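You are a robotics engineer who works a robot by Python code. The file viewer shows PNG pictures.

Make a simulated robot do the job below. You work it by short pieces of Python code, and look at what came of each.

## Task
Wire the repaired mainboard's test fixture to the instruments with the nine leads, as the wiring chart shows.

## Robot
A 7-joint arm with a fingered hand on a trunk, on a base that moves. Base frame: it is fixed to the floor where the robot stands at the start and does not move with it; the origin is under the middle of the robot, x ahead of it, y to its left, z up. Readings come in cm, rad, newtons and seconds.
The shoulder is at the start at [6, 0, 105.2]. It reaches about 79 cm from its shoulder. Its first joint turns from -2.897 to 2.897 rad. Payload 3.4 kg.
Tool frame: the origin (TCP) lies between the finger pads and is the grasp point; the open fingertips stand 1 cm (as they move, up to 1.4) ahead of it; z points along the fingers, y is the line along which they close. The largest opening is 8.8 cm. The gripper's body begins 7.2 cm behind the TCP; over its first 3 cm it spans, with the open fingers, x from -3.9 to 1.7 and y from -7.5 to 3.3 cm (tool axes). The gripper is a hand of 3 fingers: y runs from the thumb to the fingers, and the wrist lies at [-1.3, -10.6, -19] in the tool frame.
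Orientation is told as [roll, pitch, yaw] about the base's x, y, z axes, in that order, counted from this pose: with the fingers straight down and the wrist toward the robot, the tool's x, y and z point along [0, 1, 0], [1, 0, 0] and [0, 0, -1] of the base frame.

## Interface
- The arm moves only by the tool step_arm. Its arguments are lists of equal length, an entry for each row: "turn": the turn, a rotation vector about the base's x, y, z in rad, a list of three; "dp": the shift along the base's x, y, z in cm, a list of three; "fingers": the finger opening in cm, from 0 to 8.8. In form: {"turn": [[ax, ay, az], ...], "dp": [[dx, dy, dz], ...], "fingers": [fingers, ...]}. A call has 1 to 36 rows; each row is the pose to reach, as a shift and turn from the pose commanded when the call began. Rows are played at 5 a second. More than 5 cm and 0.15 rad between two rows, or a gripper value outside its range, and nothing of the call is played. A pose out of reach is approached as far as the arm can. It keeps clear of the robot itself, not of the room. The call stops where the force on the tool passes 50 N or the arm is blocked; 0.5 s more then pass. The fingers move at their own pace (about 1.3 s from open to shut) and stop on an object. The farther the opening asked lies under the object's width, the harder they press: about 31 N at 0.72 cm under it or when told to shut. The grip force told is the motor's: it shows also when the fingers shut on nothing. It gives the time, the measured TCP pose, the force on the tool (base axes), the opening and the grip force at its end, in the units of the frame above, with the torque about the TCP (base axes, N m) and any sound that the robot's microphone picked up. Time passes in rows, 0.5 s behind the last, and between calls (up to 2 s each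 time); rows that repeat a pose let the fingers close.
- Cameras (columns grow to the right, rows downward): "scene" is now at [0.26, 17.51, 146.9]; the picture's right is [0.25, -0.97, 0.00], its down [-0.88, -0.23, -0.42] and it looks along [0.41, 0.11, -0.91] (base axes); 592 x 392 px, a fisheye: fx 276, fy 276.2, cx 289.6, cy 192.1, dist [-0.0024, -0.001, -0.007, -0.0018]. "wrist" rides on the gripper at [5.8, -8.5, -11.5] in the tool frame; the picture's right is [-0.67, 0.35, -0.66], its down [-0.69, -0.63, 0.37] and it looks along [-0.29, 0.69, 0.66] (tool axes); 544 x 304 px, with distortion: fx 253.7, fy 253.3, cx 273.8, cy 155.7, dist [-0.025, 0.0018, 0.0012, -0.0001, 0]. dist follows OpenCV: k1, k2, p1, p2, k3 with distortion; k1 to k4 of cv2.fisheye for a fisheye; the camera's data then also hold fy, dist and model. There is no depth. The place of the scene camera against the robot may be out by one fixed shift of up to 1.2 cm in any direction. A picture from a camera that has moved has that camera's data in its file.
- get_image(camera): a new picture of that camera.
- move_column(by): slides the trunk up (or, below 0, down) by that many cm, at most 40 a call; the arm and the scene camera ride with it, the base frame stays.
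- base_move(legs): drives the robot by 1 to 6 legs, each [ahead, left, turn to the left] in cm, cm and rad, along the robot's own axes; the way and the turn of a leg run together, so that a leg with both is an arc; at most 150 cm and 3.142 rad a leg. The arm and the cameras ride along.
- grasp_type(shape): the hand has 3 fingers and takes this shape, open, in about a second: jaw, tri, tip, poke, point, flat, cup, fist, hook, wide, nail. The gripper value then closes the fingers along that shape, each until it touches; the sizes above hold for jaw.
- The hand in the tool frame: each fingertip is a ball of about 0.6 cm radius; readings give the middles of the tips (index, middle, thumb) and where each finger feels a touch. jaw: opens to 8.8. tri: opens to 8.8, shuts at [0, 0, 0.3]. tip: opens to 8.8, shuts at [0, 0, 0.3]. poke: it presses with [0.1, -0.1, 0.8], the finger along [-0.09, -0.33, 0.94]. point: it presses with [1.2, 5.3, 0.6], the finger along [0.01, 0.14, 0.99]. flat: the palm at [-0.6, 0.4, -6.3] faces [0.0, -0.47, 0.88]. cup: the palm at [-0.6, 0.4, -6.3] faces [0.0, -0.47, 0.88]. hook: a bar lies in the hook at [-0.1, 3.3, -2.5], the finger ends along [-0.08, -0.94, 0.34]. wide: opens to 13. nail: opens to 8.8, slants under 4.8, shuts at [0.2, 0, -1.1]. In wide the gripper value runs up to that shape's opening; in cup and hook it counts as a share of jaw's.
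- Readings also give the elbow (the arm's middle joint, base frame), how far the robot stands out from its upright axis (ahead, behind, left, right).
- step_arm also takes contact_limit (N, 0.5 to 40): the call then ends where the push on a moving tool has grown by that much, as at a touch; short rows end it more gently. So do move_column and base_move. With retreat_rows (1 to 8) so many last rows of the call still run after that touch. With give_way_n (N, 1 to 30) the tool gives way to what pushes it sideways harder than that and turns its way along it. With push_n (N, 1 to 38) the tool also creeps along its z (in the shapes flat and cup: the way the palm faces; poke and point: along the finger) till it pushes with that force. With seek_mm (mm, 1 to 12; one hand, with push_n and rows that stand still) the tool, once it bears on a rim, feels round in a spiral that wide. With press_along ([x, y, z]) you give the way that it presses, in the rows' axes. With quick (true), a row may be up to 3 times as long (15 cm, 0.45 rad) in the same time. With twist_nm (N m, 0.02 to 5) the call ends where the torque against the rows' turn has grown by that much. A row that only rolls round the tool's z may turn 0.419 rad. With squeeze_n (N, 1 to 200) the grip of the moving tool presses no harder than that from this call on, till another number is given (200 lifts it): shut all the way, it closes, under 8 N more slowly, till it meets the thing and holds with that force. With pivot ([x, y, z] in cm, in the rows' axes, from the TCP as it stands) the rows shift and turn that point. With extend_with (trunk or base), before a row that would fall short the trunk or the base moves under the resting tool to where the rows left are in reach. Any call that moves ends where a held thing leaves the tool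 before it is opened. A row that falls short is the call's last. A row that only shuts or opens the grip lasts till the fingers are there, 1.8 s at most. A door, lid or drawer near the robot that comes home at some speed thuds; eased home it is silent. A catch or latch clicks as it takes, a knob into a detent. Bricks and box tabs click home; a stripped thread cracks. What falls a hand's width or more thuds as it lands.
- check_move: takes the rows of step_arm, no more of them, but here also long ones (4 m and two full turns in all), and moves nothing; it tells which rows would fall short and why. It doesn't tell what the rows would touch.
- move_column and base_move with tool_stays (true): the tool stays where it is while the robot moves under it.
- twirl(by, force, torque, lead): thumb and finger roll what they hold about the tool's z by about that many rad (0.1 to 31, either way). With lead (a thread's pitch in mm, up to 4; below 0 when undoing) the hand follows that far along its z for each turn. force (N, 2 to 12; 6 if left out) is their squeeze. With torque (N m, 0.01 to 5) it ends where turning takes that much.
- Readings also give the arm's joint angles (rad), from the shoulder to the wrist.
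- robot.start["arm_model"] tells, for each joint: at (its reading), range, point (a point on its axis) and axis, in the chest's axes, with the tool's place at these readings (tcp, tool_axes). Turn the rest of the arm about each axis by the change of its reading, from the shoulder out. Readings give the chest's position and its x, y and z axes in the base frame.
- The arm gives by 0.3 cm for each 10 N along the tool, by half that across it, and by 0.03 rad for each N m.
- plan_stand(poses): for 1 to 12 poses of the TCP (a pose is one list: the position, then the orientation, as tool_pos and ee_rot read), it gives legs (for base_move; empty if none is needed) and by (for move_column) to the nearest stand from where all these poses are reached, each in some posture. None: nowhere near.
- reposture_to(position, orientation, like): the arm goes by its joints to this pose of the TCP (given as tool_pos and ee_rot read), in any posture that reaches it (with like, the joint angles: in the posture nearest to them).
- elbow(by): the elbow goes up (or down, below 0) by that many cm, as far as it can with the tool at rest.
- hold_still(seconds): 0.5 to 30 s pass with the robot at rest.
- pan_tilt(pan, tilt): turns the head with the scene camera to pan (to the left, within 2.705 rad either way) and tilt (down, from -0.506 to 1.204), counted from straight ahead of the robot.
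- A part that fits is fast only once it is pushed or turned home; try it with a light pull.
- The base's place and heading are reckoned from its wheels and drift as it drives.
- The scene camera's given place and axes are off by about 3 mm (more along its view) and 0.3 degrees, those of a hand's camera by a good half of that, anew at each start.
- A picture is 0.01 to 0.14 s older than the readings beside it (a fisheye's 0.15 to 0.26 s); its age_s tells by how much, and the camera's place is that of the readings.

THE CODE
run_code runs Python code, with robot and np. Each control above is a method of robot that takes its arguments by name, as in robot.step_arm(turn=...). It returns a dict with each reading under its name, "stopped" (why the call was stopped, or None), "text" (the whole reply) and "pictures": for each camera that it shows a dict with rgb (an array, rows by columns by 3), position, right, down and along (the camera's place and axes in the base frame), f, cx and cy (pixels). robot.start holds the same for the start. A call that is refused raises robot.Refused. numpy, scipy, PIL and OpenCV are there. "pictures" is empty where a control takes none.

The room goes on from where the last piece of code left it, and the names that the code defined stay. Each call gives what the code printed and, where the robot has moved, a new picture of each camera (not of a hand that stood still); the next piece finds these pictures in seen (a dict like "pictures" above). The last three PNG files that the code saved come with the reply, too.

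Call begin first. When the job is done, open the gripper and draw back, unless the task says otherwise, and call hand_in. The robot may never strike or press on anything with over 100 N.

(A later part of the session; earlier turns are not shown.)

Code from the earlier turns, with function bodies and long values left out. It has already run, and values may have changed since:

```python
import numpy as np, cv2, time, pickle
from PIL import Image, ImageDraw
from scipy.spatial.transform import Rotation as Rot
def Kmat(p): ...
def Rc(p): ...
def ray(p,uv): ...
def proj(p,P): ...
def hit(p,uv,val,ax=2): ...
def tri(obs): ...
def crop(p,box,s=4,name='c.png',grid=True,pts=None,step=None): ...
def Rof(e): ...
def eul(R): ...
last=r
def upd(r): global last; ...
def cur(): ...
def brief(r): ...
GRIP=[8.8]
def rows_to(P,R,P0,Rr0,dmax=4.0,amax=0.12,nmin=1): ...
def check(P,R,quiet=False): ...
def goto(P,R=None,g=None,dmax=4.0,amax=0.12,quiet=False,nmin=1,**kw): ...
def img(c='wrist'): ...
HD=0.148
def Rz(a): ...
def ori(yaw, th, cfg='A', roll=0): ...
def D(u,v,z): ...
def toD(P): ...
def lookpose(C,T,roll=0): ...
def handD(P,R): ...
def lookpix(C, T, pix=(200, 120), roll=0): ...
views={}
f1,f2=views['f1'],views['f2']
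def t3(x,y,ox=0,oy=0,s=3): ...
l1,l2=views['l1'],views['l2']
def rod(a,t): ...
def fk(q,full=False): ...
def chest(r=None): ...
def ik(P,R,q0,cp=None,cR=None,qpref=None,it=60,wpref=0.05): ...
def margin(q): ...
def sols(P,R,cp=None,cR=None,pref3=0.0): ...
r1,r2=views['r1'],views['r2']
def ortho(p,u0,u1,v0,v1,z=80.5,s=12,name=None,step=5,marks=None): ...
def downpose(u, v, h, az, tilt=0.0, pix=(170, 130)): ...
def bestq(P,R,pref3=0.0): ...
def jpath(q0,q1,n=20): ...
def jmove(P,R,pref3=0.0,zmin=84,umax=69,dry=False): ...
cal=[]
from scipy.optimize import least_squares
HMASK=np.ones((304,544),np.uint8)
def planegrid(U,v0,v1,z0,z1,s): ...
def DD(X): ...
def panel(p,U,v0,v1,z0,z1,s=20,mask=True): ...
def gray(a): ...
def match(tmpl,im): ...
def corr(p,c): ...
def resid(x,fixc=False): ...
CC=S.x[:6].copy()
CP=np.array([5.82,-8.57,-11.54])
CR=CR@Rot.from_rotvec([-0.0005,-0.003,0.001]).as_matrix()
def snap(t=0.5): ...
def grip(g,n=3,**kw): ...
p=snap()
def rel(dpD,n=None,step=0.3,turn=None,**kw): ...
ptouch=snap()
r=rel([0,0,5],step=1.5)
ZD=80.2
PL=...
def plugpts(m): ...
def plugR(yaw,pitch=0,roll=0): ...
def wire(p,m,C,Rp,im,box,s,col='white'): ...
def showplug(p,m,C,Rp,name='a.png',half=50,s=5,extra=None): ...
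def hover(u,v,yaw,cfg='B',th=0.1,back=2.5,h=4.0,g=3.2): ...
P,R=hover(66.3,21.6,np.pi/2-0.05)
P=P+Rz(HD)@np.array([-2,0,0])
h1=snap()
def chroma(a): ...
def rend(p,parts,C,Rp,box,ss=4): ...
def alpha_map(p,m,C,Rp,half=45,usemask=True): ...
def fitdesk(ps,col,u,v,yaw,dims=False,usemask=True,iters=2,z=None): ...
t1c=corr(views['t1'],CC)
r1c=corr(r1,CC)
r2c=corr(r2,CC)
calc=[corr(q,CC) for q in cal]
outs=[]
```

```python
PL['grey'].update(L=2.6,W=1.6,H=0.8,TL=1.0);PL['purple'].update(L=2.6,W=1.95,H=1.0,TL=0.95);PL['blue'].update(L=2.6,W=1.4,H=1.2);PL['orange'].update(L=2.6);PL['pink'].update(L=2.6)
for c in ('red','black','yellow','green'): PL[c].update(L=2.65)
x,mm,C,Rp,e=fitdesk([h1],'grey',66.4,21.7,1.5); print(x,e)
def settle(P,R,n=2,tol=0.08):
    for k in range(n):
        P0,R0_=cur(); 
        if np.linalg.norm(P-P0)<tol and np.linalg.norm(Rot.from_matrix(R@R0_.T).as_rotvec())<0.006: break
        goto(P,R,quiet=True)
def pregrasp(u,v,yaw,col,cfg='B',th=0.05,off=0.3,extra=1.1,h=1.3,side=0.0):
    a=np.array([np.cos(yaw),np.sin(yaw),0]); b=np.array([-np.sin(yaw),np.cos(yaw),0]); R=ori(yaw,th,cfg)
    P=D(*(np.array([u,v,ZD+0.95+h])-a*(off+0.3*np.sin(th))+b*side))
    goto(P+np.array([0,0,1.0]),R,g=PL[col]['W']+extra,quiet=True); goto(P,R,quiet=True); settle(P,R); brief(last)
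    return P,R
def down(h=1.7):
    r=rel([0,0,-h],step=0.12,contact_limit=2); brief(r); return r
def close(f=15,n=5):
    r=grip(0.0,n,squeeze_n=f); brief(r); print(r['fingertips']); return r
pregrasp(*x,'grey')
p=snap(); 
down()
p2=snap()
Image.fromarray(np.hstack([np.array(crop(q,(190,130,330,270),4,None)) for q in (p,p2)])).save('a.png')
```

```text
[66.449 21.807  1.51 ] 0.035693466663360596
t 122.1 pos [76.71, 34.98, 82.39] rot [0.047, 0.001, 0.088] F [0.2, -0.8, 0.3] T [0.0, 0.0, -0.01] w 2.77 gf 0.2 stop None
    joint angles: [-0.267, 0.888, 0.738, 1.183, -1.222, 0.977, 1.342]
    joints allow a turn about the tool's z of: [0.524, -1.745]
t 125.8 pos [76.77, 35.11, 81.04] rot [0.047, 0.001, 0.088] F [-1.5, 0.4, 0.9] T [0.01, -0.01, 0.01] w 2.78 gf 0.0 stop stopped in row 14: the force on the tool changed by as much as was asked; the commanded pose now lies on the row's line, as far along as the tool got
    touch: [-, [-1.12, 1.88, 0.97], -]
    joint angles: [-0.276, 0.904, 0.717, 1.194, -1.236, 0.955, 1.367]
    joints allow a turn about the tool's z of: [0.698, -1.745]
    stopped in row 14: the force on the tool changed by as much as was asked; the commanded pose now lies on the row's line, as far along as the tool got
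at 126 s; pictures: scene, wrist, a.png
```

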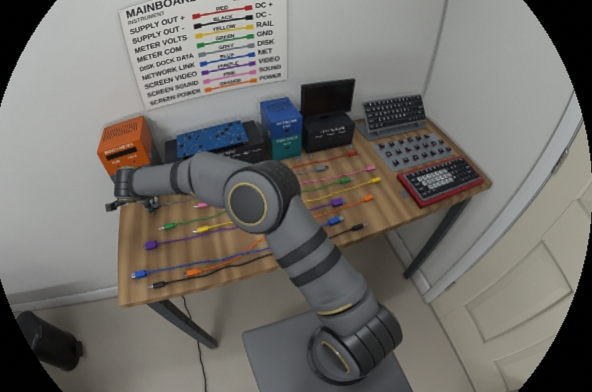

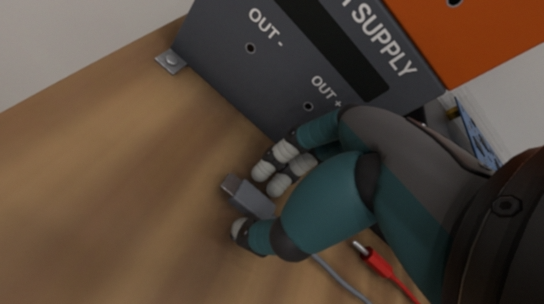

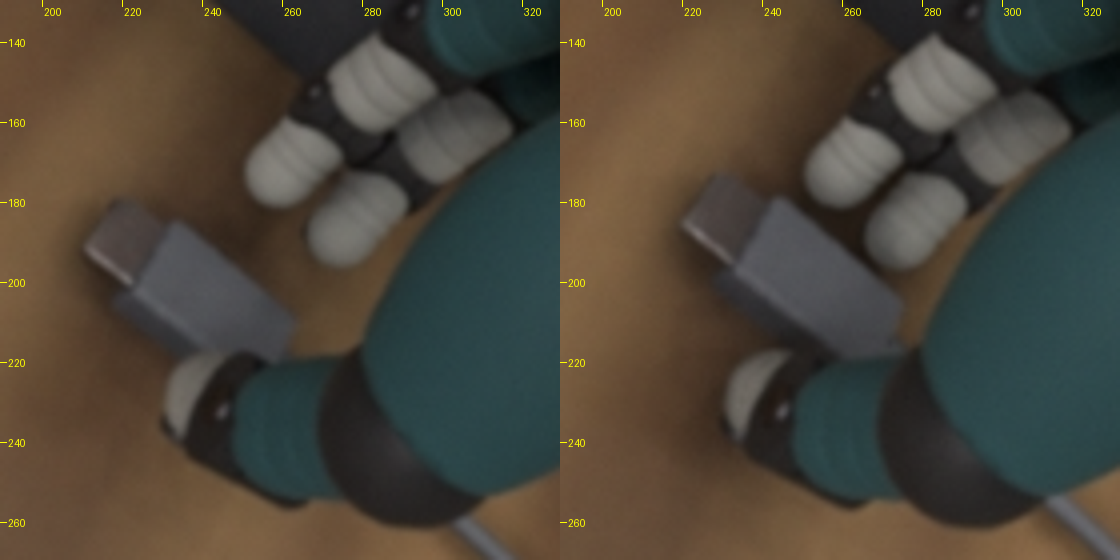

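```python
close(15)
p3=snap()
r=rel([0,0,2.5],step=0.5); brief(r); print(r['fingertips'])
p4=snap()
Image.fromarray(np.hstack([np.array(crop(q,(190,130,330,270),4,None)) for q in (p3,p4)])).save('a.png')
```

```text
t 128.3 pos [76.67, 35.1, 81.08] rot [0.048, 0.001, 0.088] F [0.3, 1.6, 1.3] T [0.01, -0.03, 0.02] w 1.13 gf 14.8 stop None
    mean force: [0.47, 0.28, 1.38]
    touch: [[0.73, 0.71, 0.35], [-0.9, 0.62, 0.27], [-0.04, -1.01, 0.15]]
    joint angles: [-0.274, 0.904, 0.717, 1.194, -1.234, 0.953, 1.365]
    joints allow a turn about the tool's z of: [0.698, -1.745]
[[0.75, 0.96, 0.3], [-0.81, 1.02, 0.35], [-0.01, -1.32, 0.29]]
t 130.5 pos [76.69, 35.0, 83.52] rot [0.048, 0.001, 0.088] F [-0.3, -0.8, 0.4] T [-0.02, 0.02, -0.05] w 1.12 gf 14.8 stop None
    touch: [[0.71, 0.74, 0.31], [-0.8, 0.52, 0.27], [-0.02, -0.84, 0.2]]
    joint angles: [-0.272, 0.874, 0.737, 1.168, -1.197, 0.991, 1.318]
    joints allow a turn about the tool's z of: [0.524, -1.571]
[[0.69, 0.89, 0.37], [-0.81, 1.02, 0.35], [-0.01, -1.32, 0.29]]
at 131 s; pictures: scene, wrist, a.png
```

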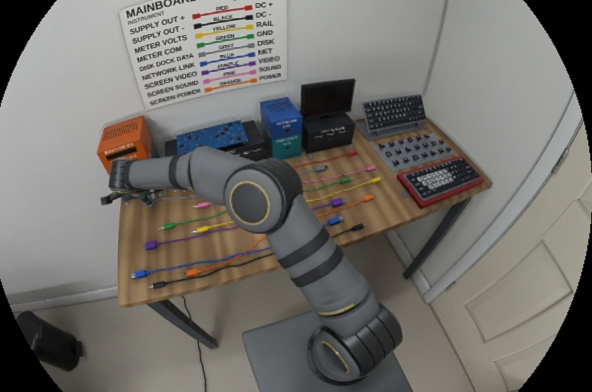

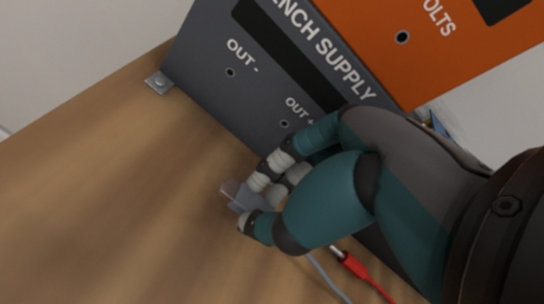

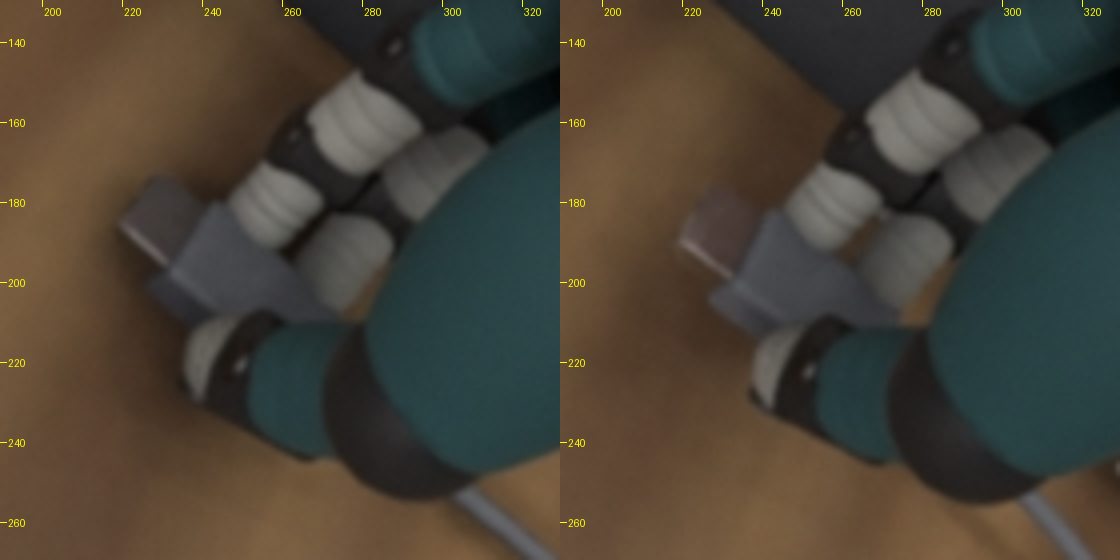

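```python
def toolcam(p):
    # the picture with its camera given in the tool frame
    q=dict(p); q['position']=CP.copy(); q['right'],q['down'],q['along']=CR.T
    return corr(q,CC)
def inhandR(cfg,th,yaw=0,pitch=0,roll=0):
    # plug axes (tip, left, up) in the tool frame
    return ori(0,th,cfg).T@plugR(yaw,pitch,roll)
goto(D(62,18,88),ori(np.pi/2-0.2,0.05,'B'),dmax=2,quiet=True)
goto(D(60,5,89),ori(0.8,0.05,'B'),dmax=2,quiet=True)
goto(D(60,-19.6,88),ori(0,0.05,'B'),dmax=2)
p5=snap()
showplug(toolcam(p5),PL['grey'],np.array([0.33,-0.15,0.48]),inhandR('B',0.05),half=40,s=7);
```

```text
t 137.6 pos [76.56, -6.3, 88.28] rot [0.055, -0.001, -1.422] F [0.2, 0.1, -0.7] T [0.0, 0.04, 0.03] w 1.12 gf 14.8 stop None
    touch: [[0.82, 0.64, 0.33], [-0.8, 0.52, 0.33], [-0.06, -1.06, 0.18]]
    joint angles: [0.274, 0.356, 0.431, 1.663, -0.826, 1.316, 2.014]
    joints allow a turn about the tool's z of: [1.222, -1.047]
at 138 s; pictures: scene, wrist, a.png
```

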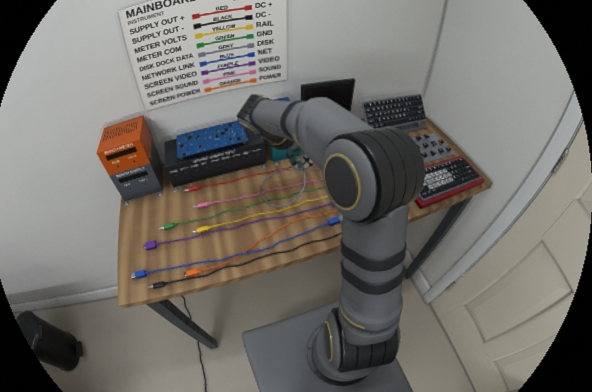

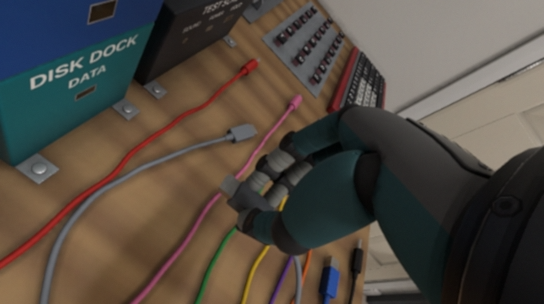

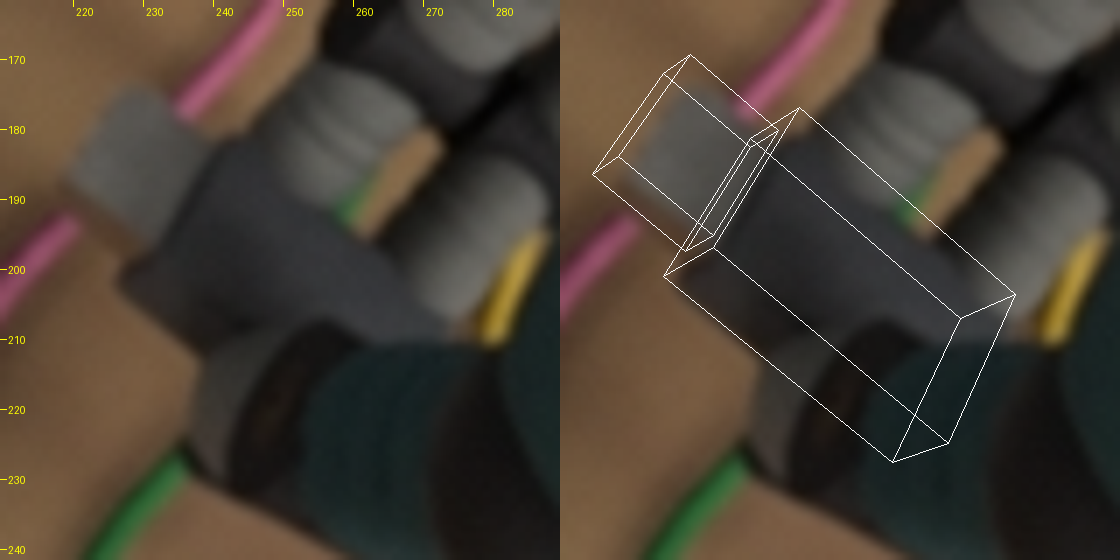

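```python
def fitpts(p,m,C0,R0_,pairs,sC=(0.3,0.06,0.3),sR=(0.08,0.08,0.04),spx=0.7):
    # p in the tool frame; pairs: (point in plug frame, pixel); sR about the plug's own axes
    X=np.array([a for a,b in pairs],float);uv=np.array([b for a,b in pairs],float)
    f=lambda x:(C0+x[:3],R0_@Rot.from_rotvec(x[3:]).as_matrix())
    def res(x):
        C,Rp=f(x); return np.r_[((proj(p,C+X@Rp.T)-uv)/spx).ravel(),x[:3]/sC,x[3:]/sR]
    S=least_squares(res,np.zeros(6)); C,Rp=f(S.x)
    print('shift',S.x[:3],'turn deg',np.degrees(S.x[3:]),'res',np.round(S.fun[:-6]*spx,1))
    return C,Rp
m=PL['grey'];L,W,H=m['L']/2,m['W']/2,m['H']/2
Ch,Rh=fitpts(toolcam(p5),m,np.array([0.33,-0.15,0.48]),inhandR('B',0.05),[((L,-W,H),(243.2,180.6)),((L,W,H),(231.6,197.2)),((L,W,-H),(225.9,201.9)),((-L,-W,H),(273.8,207.5))])
print(Ch)
showplug(toolcam(p5),m,Ch,Rh,half=40,s=7,name='b.png')
def UP(v): return 71.88+0.009*v
f1c,f2c,l1c,l2c=[corr(q,CC) for q in (f1,f2,l1,l2)]
def panelshow(p,v0,v1,z0,z1,s=25,U=None,marks=None):
    a,_=panel(p,U if U is not None else UP((v0+v1)/2),v0,v1,z0,z1,s); a=np.clip((a/255.)**0.65*300,0,255).astype(np.uint8); im=Image.fromarray(a); d=ImageDraw.Draw(im)
    for v in range(int(np.ceil(v0)),int(v1)+1):
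        X=(v1-v)*s; d.line([X,0,X,5],fill='yellow')
        if v%2==0: d.text((X+1,5),str(v),fill='yellow')
    for z in range(int(np.ceil(z0)),int(z1)+1):
        Y=(z1-z)*s; d.line([0,Y,5,Y],fill='yellow'); d.text((6,Y-5),str(z),fill='yellow')
    for mk in (marks or []):
        X=(v1-mk[0])*s;Y=(z1-mk[1])*s; d.line([X-3,Y,X+3,Y],fill='cyan');d.line([X,Y-3,X,Y+3],fill='cyan')
    return np.array(im)
rowsim=[panelshow(q,a,a+30,82.5,88.5,40) for q,a in ((f1c,-15),(f2c,-10),(r1c,-40),(r2c,-45))]
Image.fromarray(np.vstack(rowsim)).save('a.png')
```

```text
shift [-0.183  0.012  0.241] turn deg [ 5.538  1.576 -3.383] res [ 0.7 -0.9  0.5  0.3 -1.2  0.8  0.  -0.3]
[ 0.147 -0.138  0.721]
at 138 s; pictures: b.png, a.png
```

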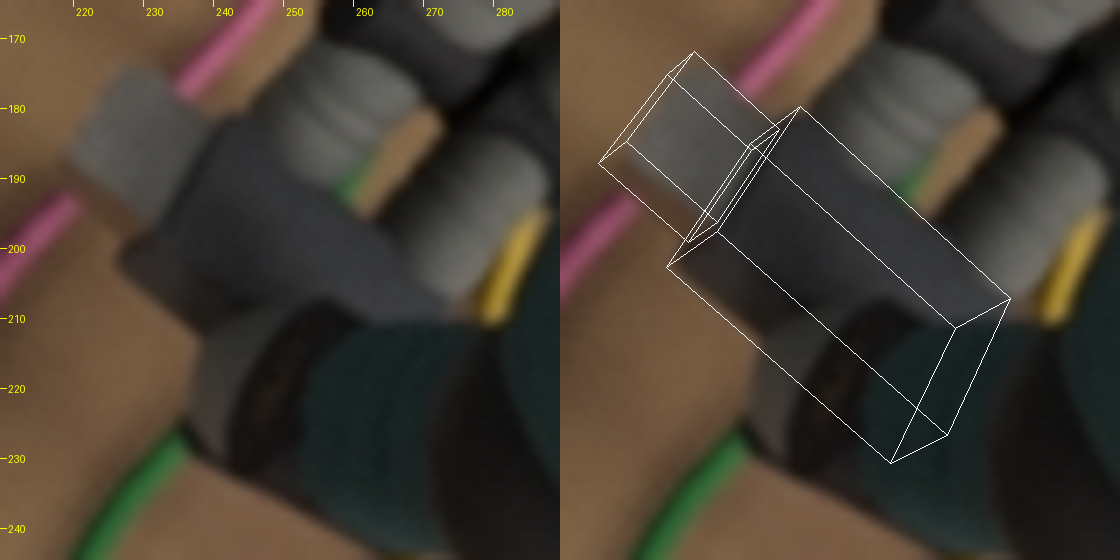

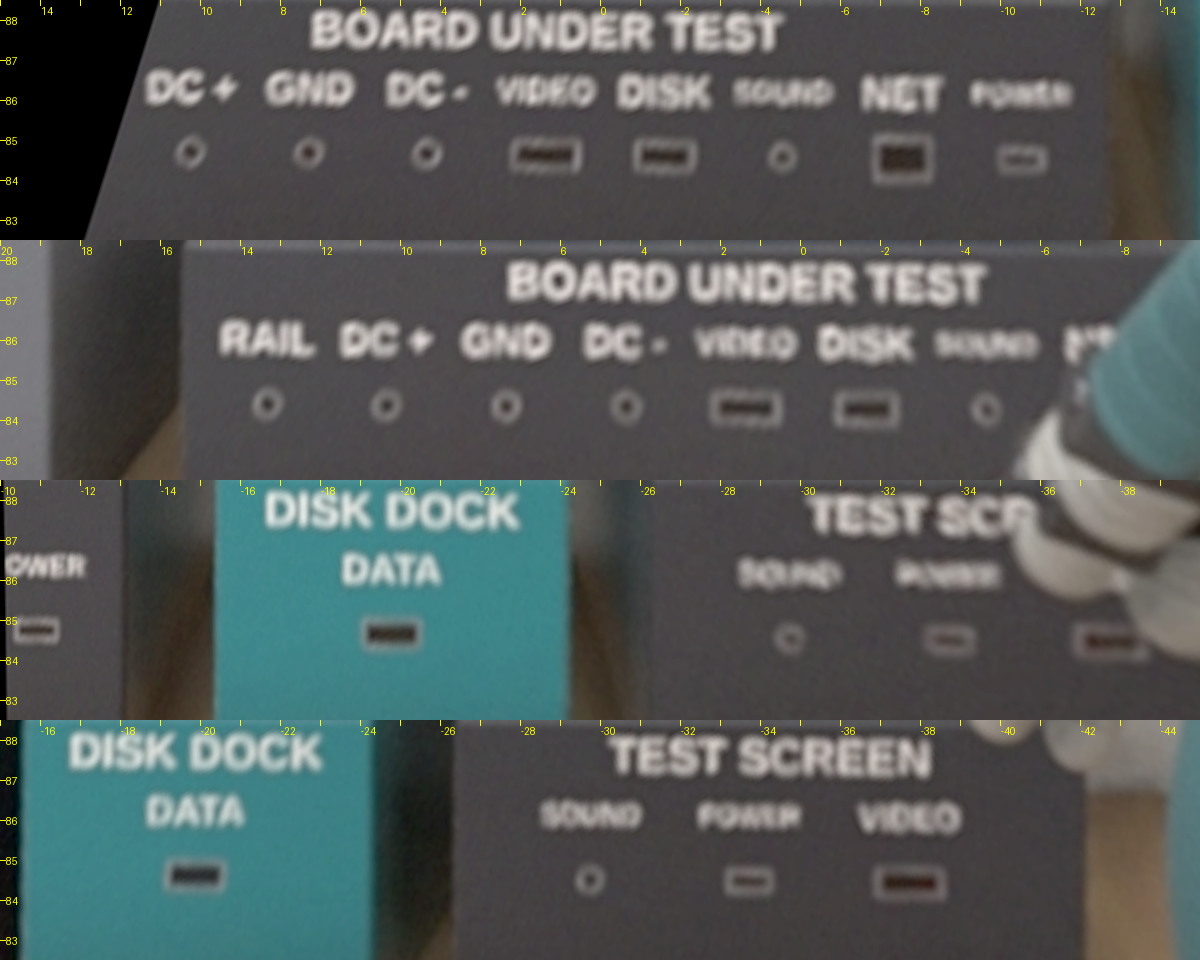

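```python
SK={'RAIL':(13.33,84.55),'DC+':(10.33,84.55),'GND':(7.33,84.55),'DC-':(4.33,84.55),'VIDEO':(1.33,84.55),'DISK':(-1.67,84.55),'SOUND':(-4.67,84.55),'NET':(-7.67,84.55),'POWER':(-10.67,84.55),
 'DATA':(-19.7,84.55),'LINK':(-19.7,90.8),'sSOUND':(-29.7,84.55),'sPOWER':(-33.7,84.55),'sVIDEO':(-37.7,84.55),'OUT+':(22.95,84.55),'OUT-':(27.95,84.55),'VOLTS':(22.95,93.3),'COM':(27.95,93.3)}
src={'RAIL':f2c,'DC+':f2c,'GND':f1c,'DC-':f1c,'VIDEO':f1c,'DISK':f1c,'SOUND':f1c,'NET':f1c,'POWER':f1c,'DATA':r2c,'LINK':r1c,'sSOUND':r2c,'sPOWER':r2c,'sVIDEO':r2c,'OUT+':l2c,'OUT-':l2c,'VOLTS':l2c,'COM':l2c}
TM={}; tiles=[]
def symcenter(a,s,w,h):
    # centre of point symmetry near the middle of patch a
    g=cv2.GaussianBlur(a.astype(np.float32).mean(2),(0,0),1); H,W=g.shape; best=None; hw,hh=int(w*s),int(h*s)
    for dy in np.arange(-0.45*s,0.45*s,0.5):
        for dx in np.arange(-0.45*s,0.45*s,0.5):
            t=cv2.getRectSubPix(g,(2*hw+1,2*hh+1),((W-1)/2+dx,(H-1)/2+dy)); t=t-t.mean()
            sc=(t*t[::-1,::-1]).sum()-0.3*(t*t).sum()
            if best is None or sc>best[0]: best=(sc,dx,dy)
    return -best[1]/s,-best[2]/s
for k,(v,z) in SK.items():
    q=src[k];U=UP(v); a,_=panel(q,U,v-1.6,v+1.6,z-1.3,z+1.3,20)
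    dv,dz=symcenter(a,20,1.0 if k in('VIDEO','DISK','NET','POWER','DATA','LINK','sPOWER','sVIDEO') else 0.55,0.7 if k in('NET','LINK') else 0.55)
    TM[k]=panel(q,U,v+dv-1.4,v+dv+1.4,z+dz-0.9,z+dz+2.2,20)[0]; print(k,round(v+dv,2),round(z+dz,2),end=' | ')
    t=cv2.resize(np.clip((TM[k]/255.)**0.65*300,0,255).astype(np.uint8),None,fx=2,fy=2,interpolation=cv2.INTER_CUBIC); cv2.circle(t,(56,88),1,(0,255,255),-1); tiles.append(t)
Image.fromarray(np.vstack([np.hstack(tiles[:9]),np.hstack(tiles[9:])])).save('a.png')
def tipcircles(p,box,s,im,tips):
    d=ImageDraw.Draw(im); q=toolcam(p)
    for t in tips:
        t=np.array(t);dv=t-q['position'];dv/=np.linalg.norm(dv);e1=np.cross(dv,[1,0,0]);e1/=np.linalg.norm(e1);e2=np.cross(dv,e1)
        uv=(proj(q,[t+0.6*(np.cos(a)*e1+np.sin(a)*e2) for a in np.linspace(0,6.283,30)])-box[:2]+.5)*s
        d.line([tuple(x) for x in uv],fill='red')
box=np.array((215,160,295,240)); ims=[]
for q,tips in ((p2,[[0.68,2.0,0.35],[-0.7,2.0,0.33],[0,-2.0,0.28]]),(ptouch,[[0.7,1.1,0.33],[-0.72,1.1,0.33],[0,-1.13,0.3]])):
    im=crop(q,tuple(box),7,None); tipcircles(q,box,7,im,tips); ims.append(np.array(im))
Image.fromarray(np.hstack(ims)).save('b.png')
```

```text
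RAIL 13.36 84.35 | DC+ 10.36 84.32 | GND 7.3 84.65 | DC- 4.36 84.62 | VIDEO 1.36 84.62 | DISK -1.62 84.6 | SOUND -4.57 84.6 | NET -7.57 84.58 | POWER -10.54 84.58 | DATA -19.82 84.55 | LINK -19.82 90.78 | sSOUND -29.75 84.5 | sPOWER -33.72 84.48 | sVIDEO -37.72 84.48 | OUT+ 22.92 84.38 | OUT- 27.92 84.42 | VOLTS 22.88 93.1 | COM 27.88 93.12 |
at 138 s; pictures: a.png, b.png
```

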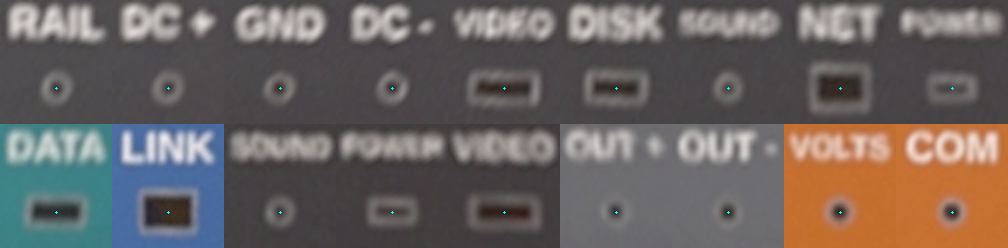

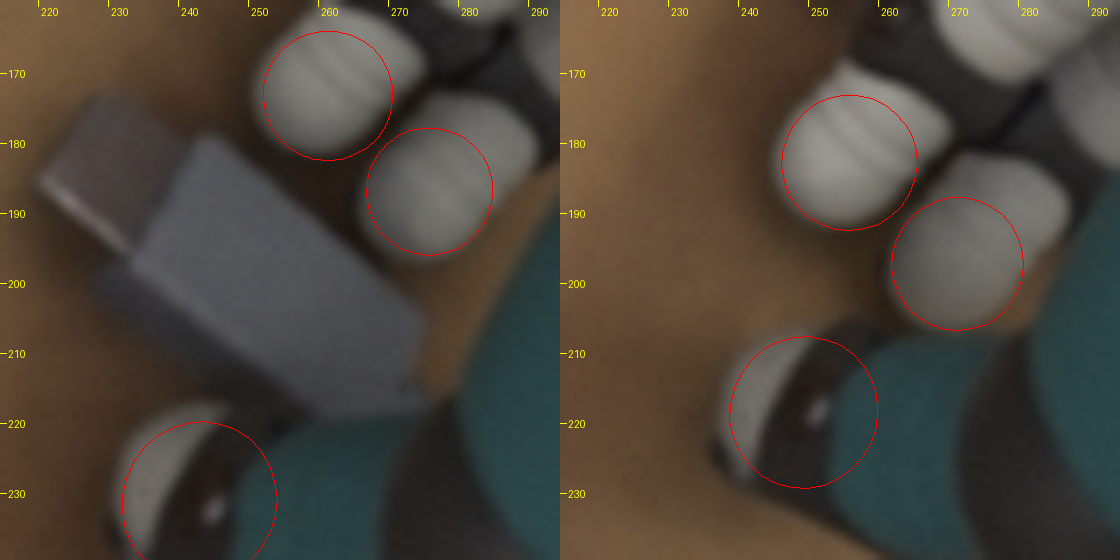

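```python
OFF=np.zeros(3)  # du, dv, dz of the panels against the table SK at this stand
YAWOFF=[0.0]
def skpos(k):
    v,z=SK[k]; return np.array([UP(v)-YAWOFF[0]*v,v,z])+OFF
def findsk(p,k,rad=1.0,usemask=True):
    U,v,z=skpos(k); a,m=panel(p,U,v-1.4-rad,v+1.4+rad,z-0.9-rad,z+2.2+rad,20,mask=usemask)
    r=int(rad*20)
    if m[r:-r,r:-r].mean()<0.995: return None
    x,y,mx=match(TM[k],a)
    if mx<0.6: return None
    X=np.array([U,v-(x/20-rad),z-(y/20-rad)])
    return X,proj(p,DD(X))[0],mx
def survey(ps,names=None,rad=1.0,fityaw=False,verbose=True,prior=(1,1,0.15)):
    ob=[]
    for i,p in enumerate(ps):
        for k in (names or SK):
            f=findsk(p,k,rad)
            if f is not None and f[2]>0.72:
                d=toD(p['position'])-f[0]
                if abs(d[0])/np.linalg.norm(d)>0.25: ob.append((i,k,f))
    if not ob: print('no sockets seen'); return None
    def res(x):
        return np.r_[np.concatenate([(proj(ps[i],DD(skpos(k)+x[:3]-np.array([x[3]*SK[k][0],0,0])))[0]-f[1])/0.7 for i,k,f in ob]),x[:3]/prior,x[3]/(0.02 if fityaw else 1e-4)]
    S=least_squares(res,np.zeros(4),loss='soft_l1')
    if verbose:
        for (i,k,f),e in zip(ob,S.fun[:-4].reshape(-1,2)*0.7): print('  ',i,k,np.round(f[0]-skpos(k),2)[1:],round(f[2],2),np.round(e,1))
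    print('survey shift',np.round(S.x,3),len(ob))
    return S.x
survey([p5]); survey(calc+[r1c,r2c],verbose=False,fityaw=True)
def tipof(Ch,Rh,col): return Ch+Rh[:,0]*(PL[col]['L']/2+PL[col]['TL'])
def aimpose(k,Ch,Rh,col,gap,dv=0,dz=0,roll=0,pitch=0,yaw=0):
    R=plugR(yaw-0.009+YAWOFF[0],pitch,roll)@Rh.T
    T=D(*(skpos(k)+np.array([-gap,dv,dz])))
    return T-R@tipof(Ch,Rh,col),R
Ch=np.array([0.2,-0.15,0.6]);Rh=inhandR('B',0.05,yaw=-0.04)
P,R=aimpose('DATA',Ch,Rh,'grey',5.5); goto(P,R,dmax=1.5); p6=snap()
P,R=aimpose('DATA',Ch,Rh,'grey',3); goto(P,R,dmax=1.5); p7=snap()
survey([p6]);survey([p7]);survey([p5,p6,p7],['DATA'])
```

```text
0 DATA [-0.19  0.1 ] 0.96 [0.  0.2]
   0 sSOUND [-0.15  0.02] 0.97 [ 0.  -0.3]
survey shift [ 0.045 -0.249 -0.033 -0.   ] 2
survey shift [ 0.1   -0.176 -0.014 -0.003] 65
t 139.3 pos [80.16, -6.12, 85.11] rot [0.043, 0.002, -1.394] F [-0.4, 0.4, -0.9] T [-0.01, 0.02, 0.01] w 1.12 gf 14.6 stop None
    touch: [[0.73, 0.64, 0.23], [-0.81, 0.68, 0.37], [-0.04, -0.98, 0.23]]
    joint angles: [0.236, 0.527, 0.401, 1.525, -0.887, 1.299, 2.009]
    joints allow a turn about the tool's z of: [1.047, -3.665]
t 141.3 pos [82.64, -5.76, 84.89] rot [0.05, -0.001, -1.388] F [0.2, -0.8, 0.2] T [0.02, 0.0, -0.02] w 1.12 gf 15.0 stop None
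    touch: [[0.81, 0.6, 0.34], [-0.82, 0.54, 0.3], [0.0, -1.0, 0.24]]
    joint angles: [0.204, 0.613, 0.386, 1.396, -0.906, 1.321, 1.981]
    joints allow a turn about the tool's z of: [0.873, -3.491]
no sockets seen
no sockets seen
   0 DATA [-0.19  0.1 ] 0.96 [-0.  0.]
survey shift [ 0.04  -0.238  0.003  0.   ] 1
at 142 s; pictures: scene, wrist
```

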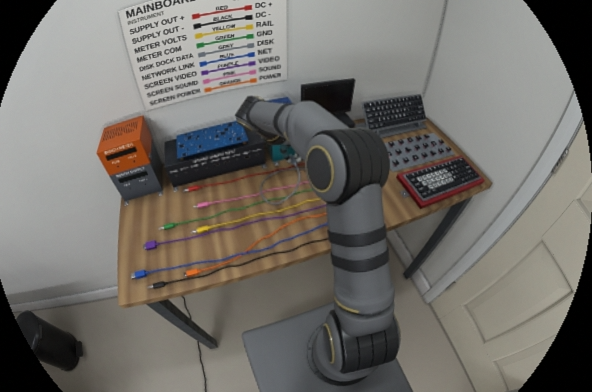

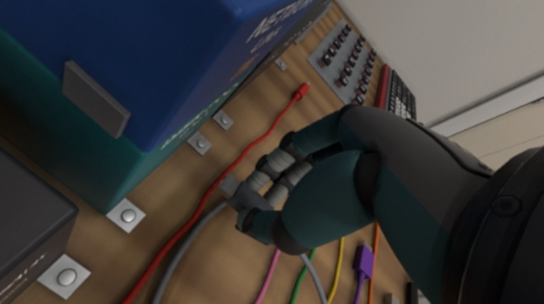

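```python
OFF=np.array([0.08,-0.2,-0.02])
def tipD(col=None):
    P,R=cur(); return toD(P+R@tipof(Ch,Rh,col or COL))
COL='grey'
def status(k):
    t=tipD()-skpos(k); F=np.array(last.get('mean force',last['contact_force']))@Rz(HD)
    print('  tip-socket (in, left, up)',np.round(t,2),'F(u,v,z)',np.round(F,1),'w',last['gripper_width'],'touch',last.get('touch'),'sound',[l for l in last['text'].split('\n') if 'sound' in l.lower() or 'click' in l.lower()])
P,R=aimpose('DATA',Ch,Rh,'grey',0.9); goto(P,R,dmax=0.5,contact_limit=3); settle(P,R); status('DATA')
p8=snap()
r=rel([1.6,0,0],step=0.1,contact_limit=3); brief(r); status('DATA')
p9=snap(); status('DATA')
Image.fromarray(np.hstack([np.array(crop(q,(170,120,310,260),4,None)) for q in (p8,p9)])).save('a.png')
```

```text
t 143.2 pos [84.83, -5.68, 85.2] rot [0.05, -0.003, -1.394] F [0.5, -0.6, -0.3] T [0.0, 0.03, 0.02] w 1.17 gf 14.8 stop None
    touch: [[0.59, 0.6, 0.22], [-0.76, 0.58, 0.33], [0.0, -1.09, 0.17]]
    joint angles: [0.176, 0.703, 0.372, 1.239, -0.911, 1.372, 1.934]
    joints allow a turn about the tool's z of: [0.524, -3.142]
  tip-socket (in, left, up) [-0.85 -0.09 -0.06] F(u,v,z) [ 0.2 -1.1  0.2] w 1.17 touch [[0.58, 0.69, 0.25], [-0.81, 0.62, 0.32], [0.02, -0.97, 0.16]] sound []
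t 149.2 pos [85.99, -5.42, 85.05] rot [0.051, -0.004, -1.399] F [-2.2, -0.7, 0.1] T [-0.03, 0.01, 0.02] w 1.18 gf 14.8 stop stopped in row 16: the force on the tool changed by as much as was asked; the commanded pose now lies on the row's line, as far along as the tool got
    touch: [[0.55, 0.74, 0.34], [-0.81, 0.74, 0.28], [-0.13, -0.93, 0.22]]
    joint angles: [0.173, 0.77, 0.396, 1.143, -0.942, 1.407, 1.92]
    joints allow a turn about the tool's z of: [0.524, -2.967]
    stopped in row 16: the force on the tool changed by as much as was asked; the commanded pose now lies on the row's line, as far along as the tool got
  tip-socket (in, left, up) [ 0.3   0.01 -0.07] F(u,v,z) [-2.3 -0.4  0.1] w 1.18 touch [[0.55, 0.74, 0.34], [-0.81, 0.74, 0.28], [-0.13, -0.93, 0.22]] sound []
  tip-socket (in, left, up) [ 0.3   0.01 -0.07] F(u,v,z) [-2.9 -0.5  0.1] w 1.18 touch [[0.59, 0.66, 0.27], [-0.73, 0.73, 0.27], [-0.1, -0.94, 0.16]] sound []
at 150 s; pictures: scene, wrist, a.png
```

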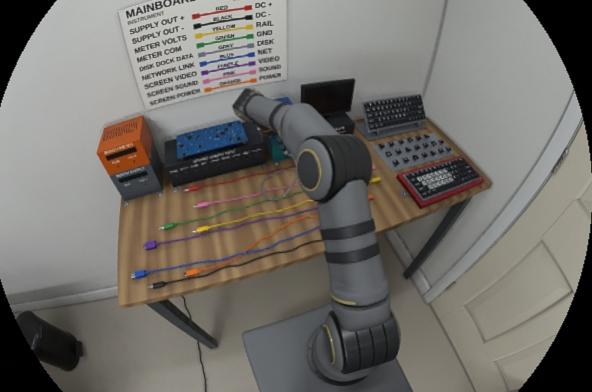

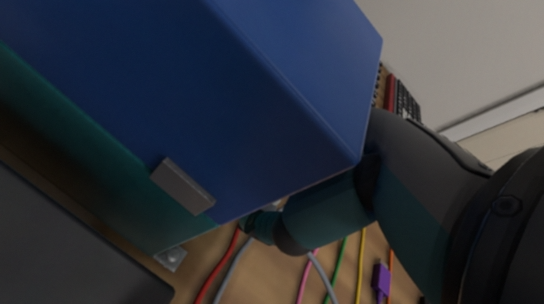

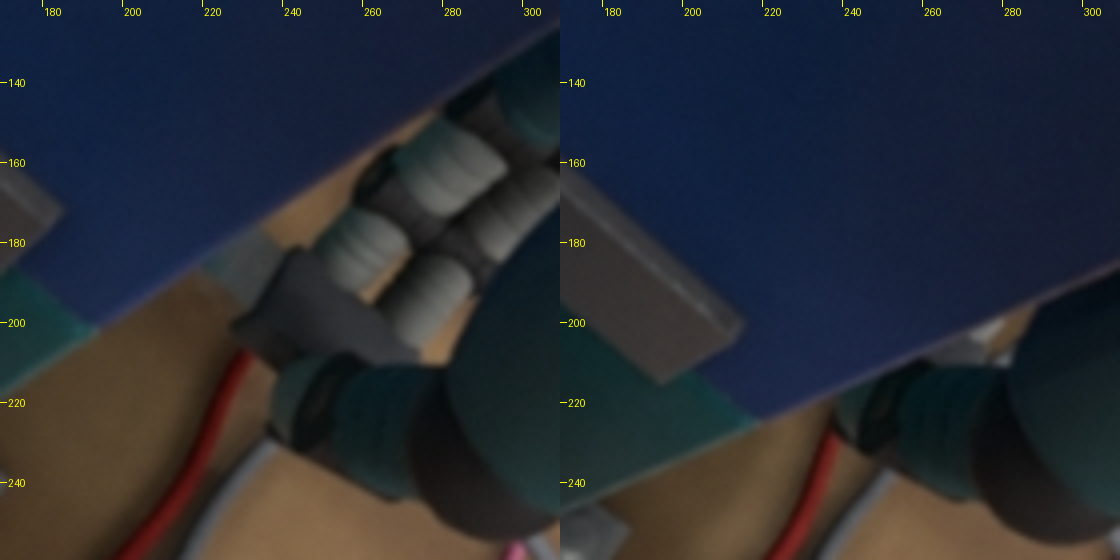

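```python
def seek(push=10,mm=4,n=5):
    ax=(Rz(HD-0.009+YAWOFF[0])@np.array([1.,0,0])).tolist()
    kw=dict(push_n=push,press_along=ax)
    if mm: kw['seek_mm']=mm
    r=upd(robot.step_arm(turn=[[0,0,0]]*n,dp=[[0,0,0]]*n,fingers=[GRIP[0]]*n,**kw)); brief(r); return r
r=seek(10,4); status('DATA'); print(r['fingertips'])
```

```text
t 166.4 pos [86.51, -5.72, 85.35] rot [0.033, -0.006, -1.389] F [-6.7, -0.1, 0.2] T [-0.01, 0.0, 0.04] w 1.08 gf 15.0 stop None
    mean force: [-4.68, 0.03, -0.27]
    touch: [[0.73, 0.61, 0.26], [-0.79, 0.63, 0.32], [0.02, -1.0, 0.2]]
    joint angles: [0.152, 0.799, 0.365, 1.08, -0.923, 1.424, 1.869]
    joints allow a turn about the tool's z of: [0.349, -2.967]
    the tool went since the first touch: [0.45, -0.23, 0.19]
  tip-socket (in, left, up) [ 0.76 -0.34  0.19] F(u,v,z) [-4.6  0.7 -0.3] w 1.08 touch [[0.73, 0.61, 0.26], [-0.79, 0.63, 0.32], [0.02, -1.0, 0.2]] sound []
[[0.66, 0.84, 0.36], [-0.85, 1.0, 0.31], [-0.04, -1.4, 0.19]]
at 166 s; pictures: scene, wrist
```

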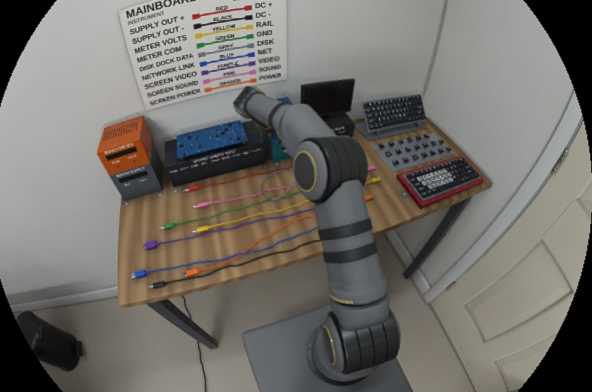

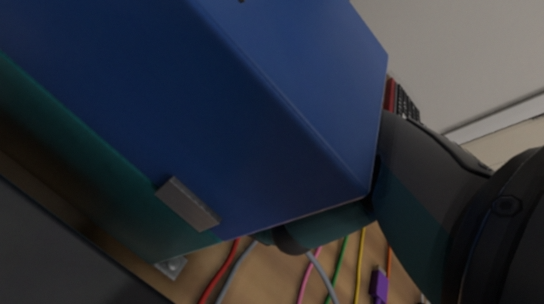

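```python
sc=seen['scene']; c=proj(sc,DD(skpos('DATA')))[0]; print(c)
for i in range(4):
    r=rel([-0.25,0,0],n=2); status('DATA')
r=rel([-2.0,0,0],step=0.4,contact_limit=4); status('DATA')
p10=snap()
Image.fromarray(np.hstack([np.array(crop(q,(200,150,300,250),5,None)) for q in (p7,p10)])).save('a.png')
crop(sc,(240,110,340,200),8,'b.png');
```

```text
[285.086 150.751]
  tip-socket (in, left, up) [ 0.73 -0.27  0.1 ] F(u,v,z) [-1.9  2.2  1. ] w 1.08 touch [[0.74, 0.59, 0.38], [-0.8, 0.59, 0.38], [-0.03, -1.0, 0.18]] sound []
  tip-socket (in, left, up) [ 0.49 -0.26 -0.  ] F(u,v,z) [0.7 2.4 0.9] w 1.07 touch [[0.67, 0.63, 0.34], [-0.86, 0.56, 0.33], [0.03, -0.9, 0.24]] sound []
  tip-socket (in, left, up) [ 0.48 -0.18  0.02] F(u,v,z) [4.4 2.8 0. ] w 1.04 touch [[0.8, 0.58, 0.34], [-0.62, 0.57, 0.4], [0.15, -1.02, 0.22]] sound []
  tip-socket (in, left, up) [ 0.   -0.22 -0.  ] F(u,v,z) [-0.3  0.8 -0.5] w 1.12 touch [[0.86, 0.65, 0.31], [-0.76, 0.74, 0.24], [0.15, -0.86, 0.17]] sound []
  tip-socket (in, left, up) [-1.98 -0.28 -0.11] F(u,v,z) [-0.   1.1  0.2] w 1.12 touch [[0.79, 0.67, 0.28], [-0.67, 0.71, 0.31], [0.11, -0.95, 0.17]] sound []
at 172 s; pictures: scene, wrist, a.png, b.png
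```

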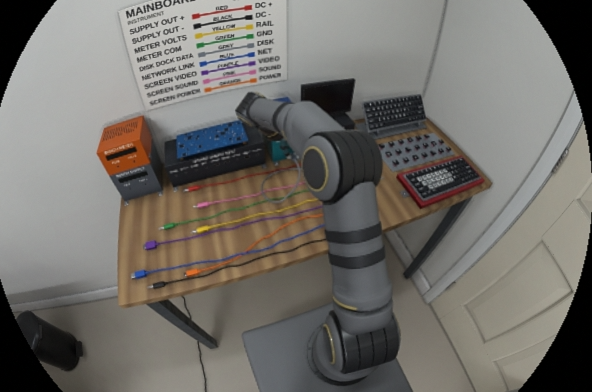

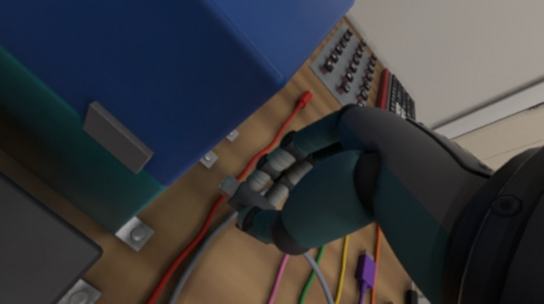

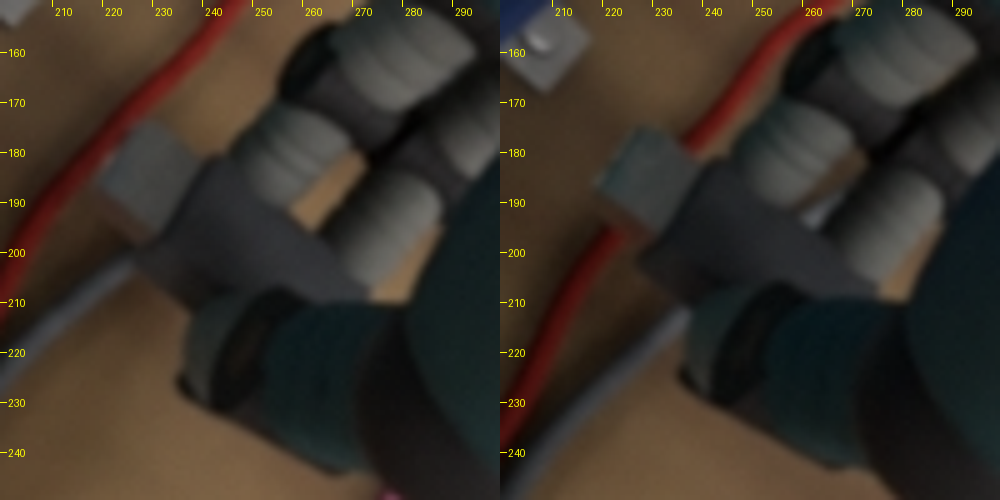

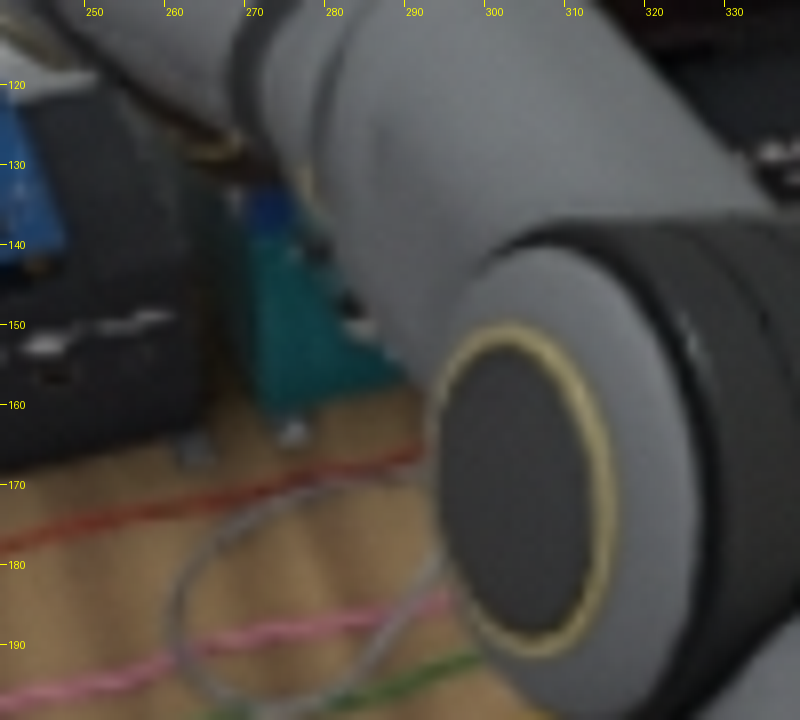

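```python
print(toD(last['elbow']))
r=upd(robot.elbow(by=-9)); brief(r); print(toD(r['elbow']))
P,R=aimpose('DATA',Ch,Rh,'grey',0.5,dv=-0.08); goto(P,R,dmax=0.5,contact_limit=3,quiet=True); settle(P,R); status('DATA')
for i in range(5):
    r=rel([0.25,0,0],n=2,contact_limit=6); status('DATA')
    if r['stopped']: print(r['stopped']); break
```

```text
[ 34.904 -14.698 111.82 ]
t 173.8 pos [83.77, -6.06, 85.06] rot [0.035, -0.002, -1.391] F [-0.2, 0.9, -0.1] T [-0.03, 0.05, 0.0] w 1.26 gf 15.3 stop None
    touch: [[0.73, 0.76, 0.36], [-0.79, 0.73, 0.3], [0.06, -0.9, 0.21]]
    joint angles: [0.667, 1.148, 1.415, 1.3, -1.703, 1.852, 2.07]
[ 37.404 -24.716 103.37 ]
  tip-socket (in, left, up) [-0.45 -0.11  0.11] F(u,v,z) [ 0.3  0.6 -0.2] w 1.26 touch [[0.84, 0.54, 0.36], [-0.77, 0.77, 0.26], [-0.06, -0.89, 0.23]] sound []
  tip-socket (in, left, up) [-0.26 -0.18  0.05] F(u,v,z) [0.  0.3 0.3] w 1.26 touch [[0.82, 0.66, 0.33], [-0.83, 0.75, 0.24], [-0.06, -0.88, 0.13]] sound []
  tip-socket (in, left, up) [ 0.14 -0.12  0.02] F(u,v,z) [-0.1 -0.8 -0.2] w 1.06 touch [[0.67, 0.63, 0.36], [-0.67, 0.78, 0.27], [0.01, -0.87, 0.22]] sound []
  tip-socket (in, left, up) [ 0.37 -0.1   0.07] F(u,v,z) [-0.4 -0.2 -0.7] w 1.01 touch [[0.72, 0.55, 0.28], [-0.61, 0.74, 0.38], [-0.05, -1.04, 0.21]] sound []
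  tip-socket (in, left, up) [ 0.44 -0.23 -0.07] F(u,v,z) [-4.3 -0.9  2.3] w 1.02 touch [[0.72, 0.68, 0.25], [-0.53, 0.67, 0.29], [-0.04, -0.88, 0.24]] sound []
  tip-socket (in, left, up) [ 0.79 -0.1   0.15] F(u,v,z) [-6.  -0.7  1.6] w 1.1 touch [[0.6, 0.67, 0.31], [-0.8, 0.71, 0.32], [0.04, -0.92, 0.26]] sound []
at 180 s; pictures: scene, wrist
```

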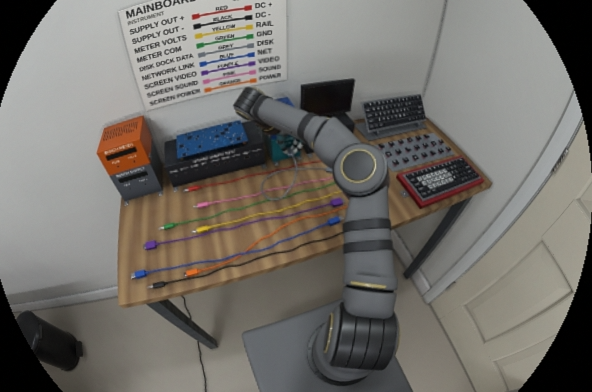

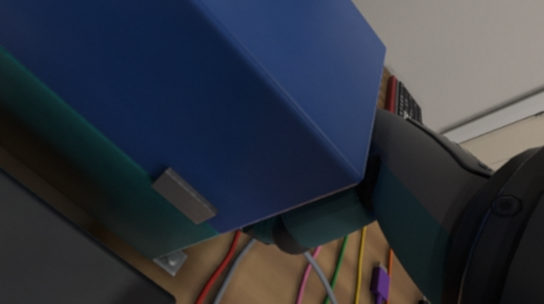

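```python
for i in range(5):
    r=rel([0.2,0,0],n=2,contact_limit=6); status('DATA'); print('    T',np.array(r['ft_torque'])@Rz(HD), [l for l in r['text'].split('\n') if ':' not in l or 'sound' in l])
    F=np.array(r['contact_force'])@Rz(HD)
    if r['stopped'] or F[0]<-12: print(r['stopped']); break
sc=img('scene'); crop(sc,(250,115,330,195),9,'b.png');
```

```text
tip-socket (in, left, up) [ 0.64 -0.05  0.18] F(u,v,z) [-8.8 -1.2  1.8] w 1.11 touch [[0.61, 0.58, 0.33], [-0.85, 0.67, 0.34], [0.02, -0.91, 0.21]] sound []
    T [-0.005  0.031  0.02 ] []
  tip-socket (in, left, up) [ 0.85 -0.31  0.19] F(u,v,z) [-10.5  -0.4   2. ] w 1.11 touch [[0.54, 0.65, 0.32], [-0.8, 0.73, 0.3], [-0.13, -1.01, 0.2]] sound []
    T [0.021 0.007 0.05 ] []
  tip-socket (in, left, up) [ 1.01 -0.31  0.13] F(u,v,z) [-11.7  -1.1   2.2] w 1.11 touch [[0.56, 0.63, 0.29], [-0.73, 0.67, 0.26], [-0.23, -0.94, 0.21]] sound []
    T [-0.068  0.02   0.04 ] []
  tip-socket (in, left, up) [ 1.14 -0.19  0.14] F(u,v,z) [-10.    0.8   1.5] w 1.1 touch [[0.57, 0.69, 0.23], [-0.86, 0.7, 0.28], [-0.12, -0.91, 0.27]] sound []
    T [-0.036 -0.106  0.03 ] []
stopped in row 2: the force on the tool changed by as much as was asked; the commanded pose now lies on the row's line, as far along as the tool got
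at 184 s; pictures: scene, wrist, b.png
```

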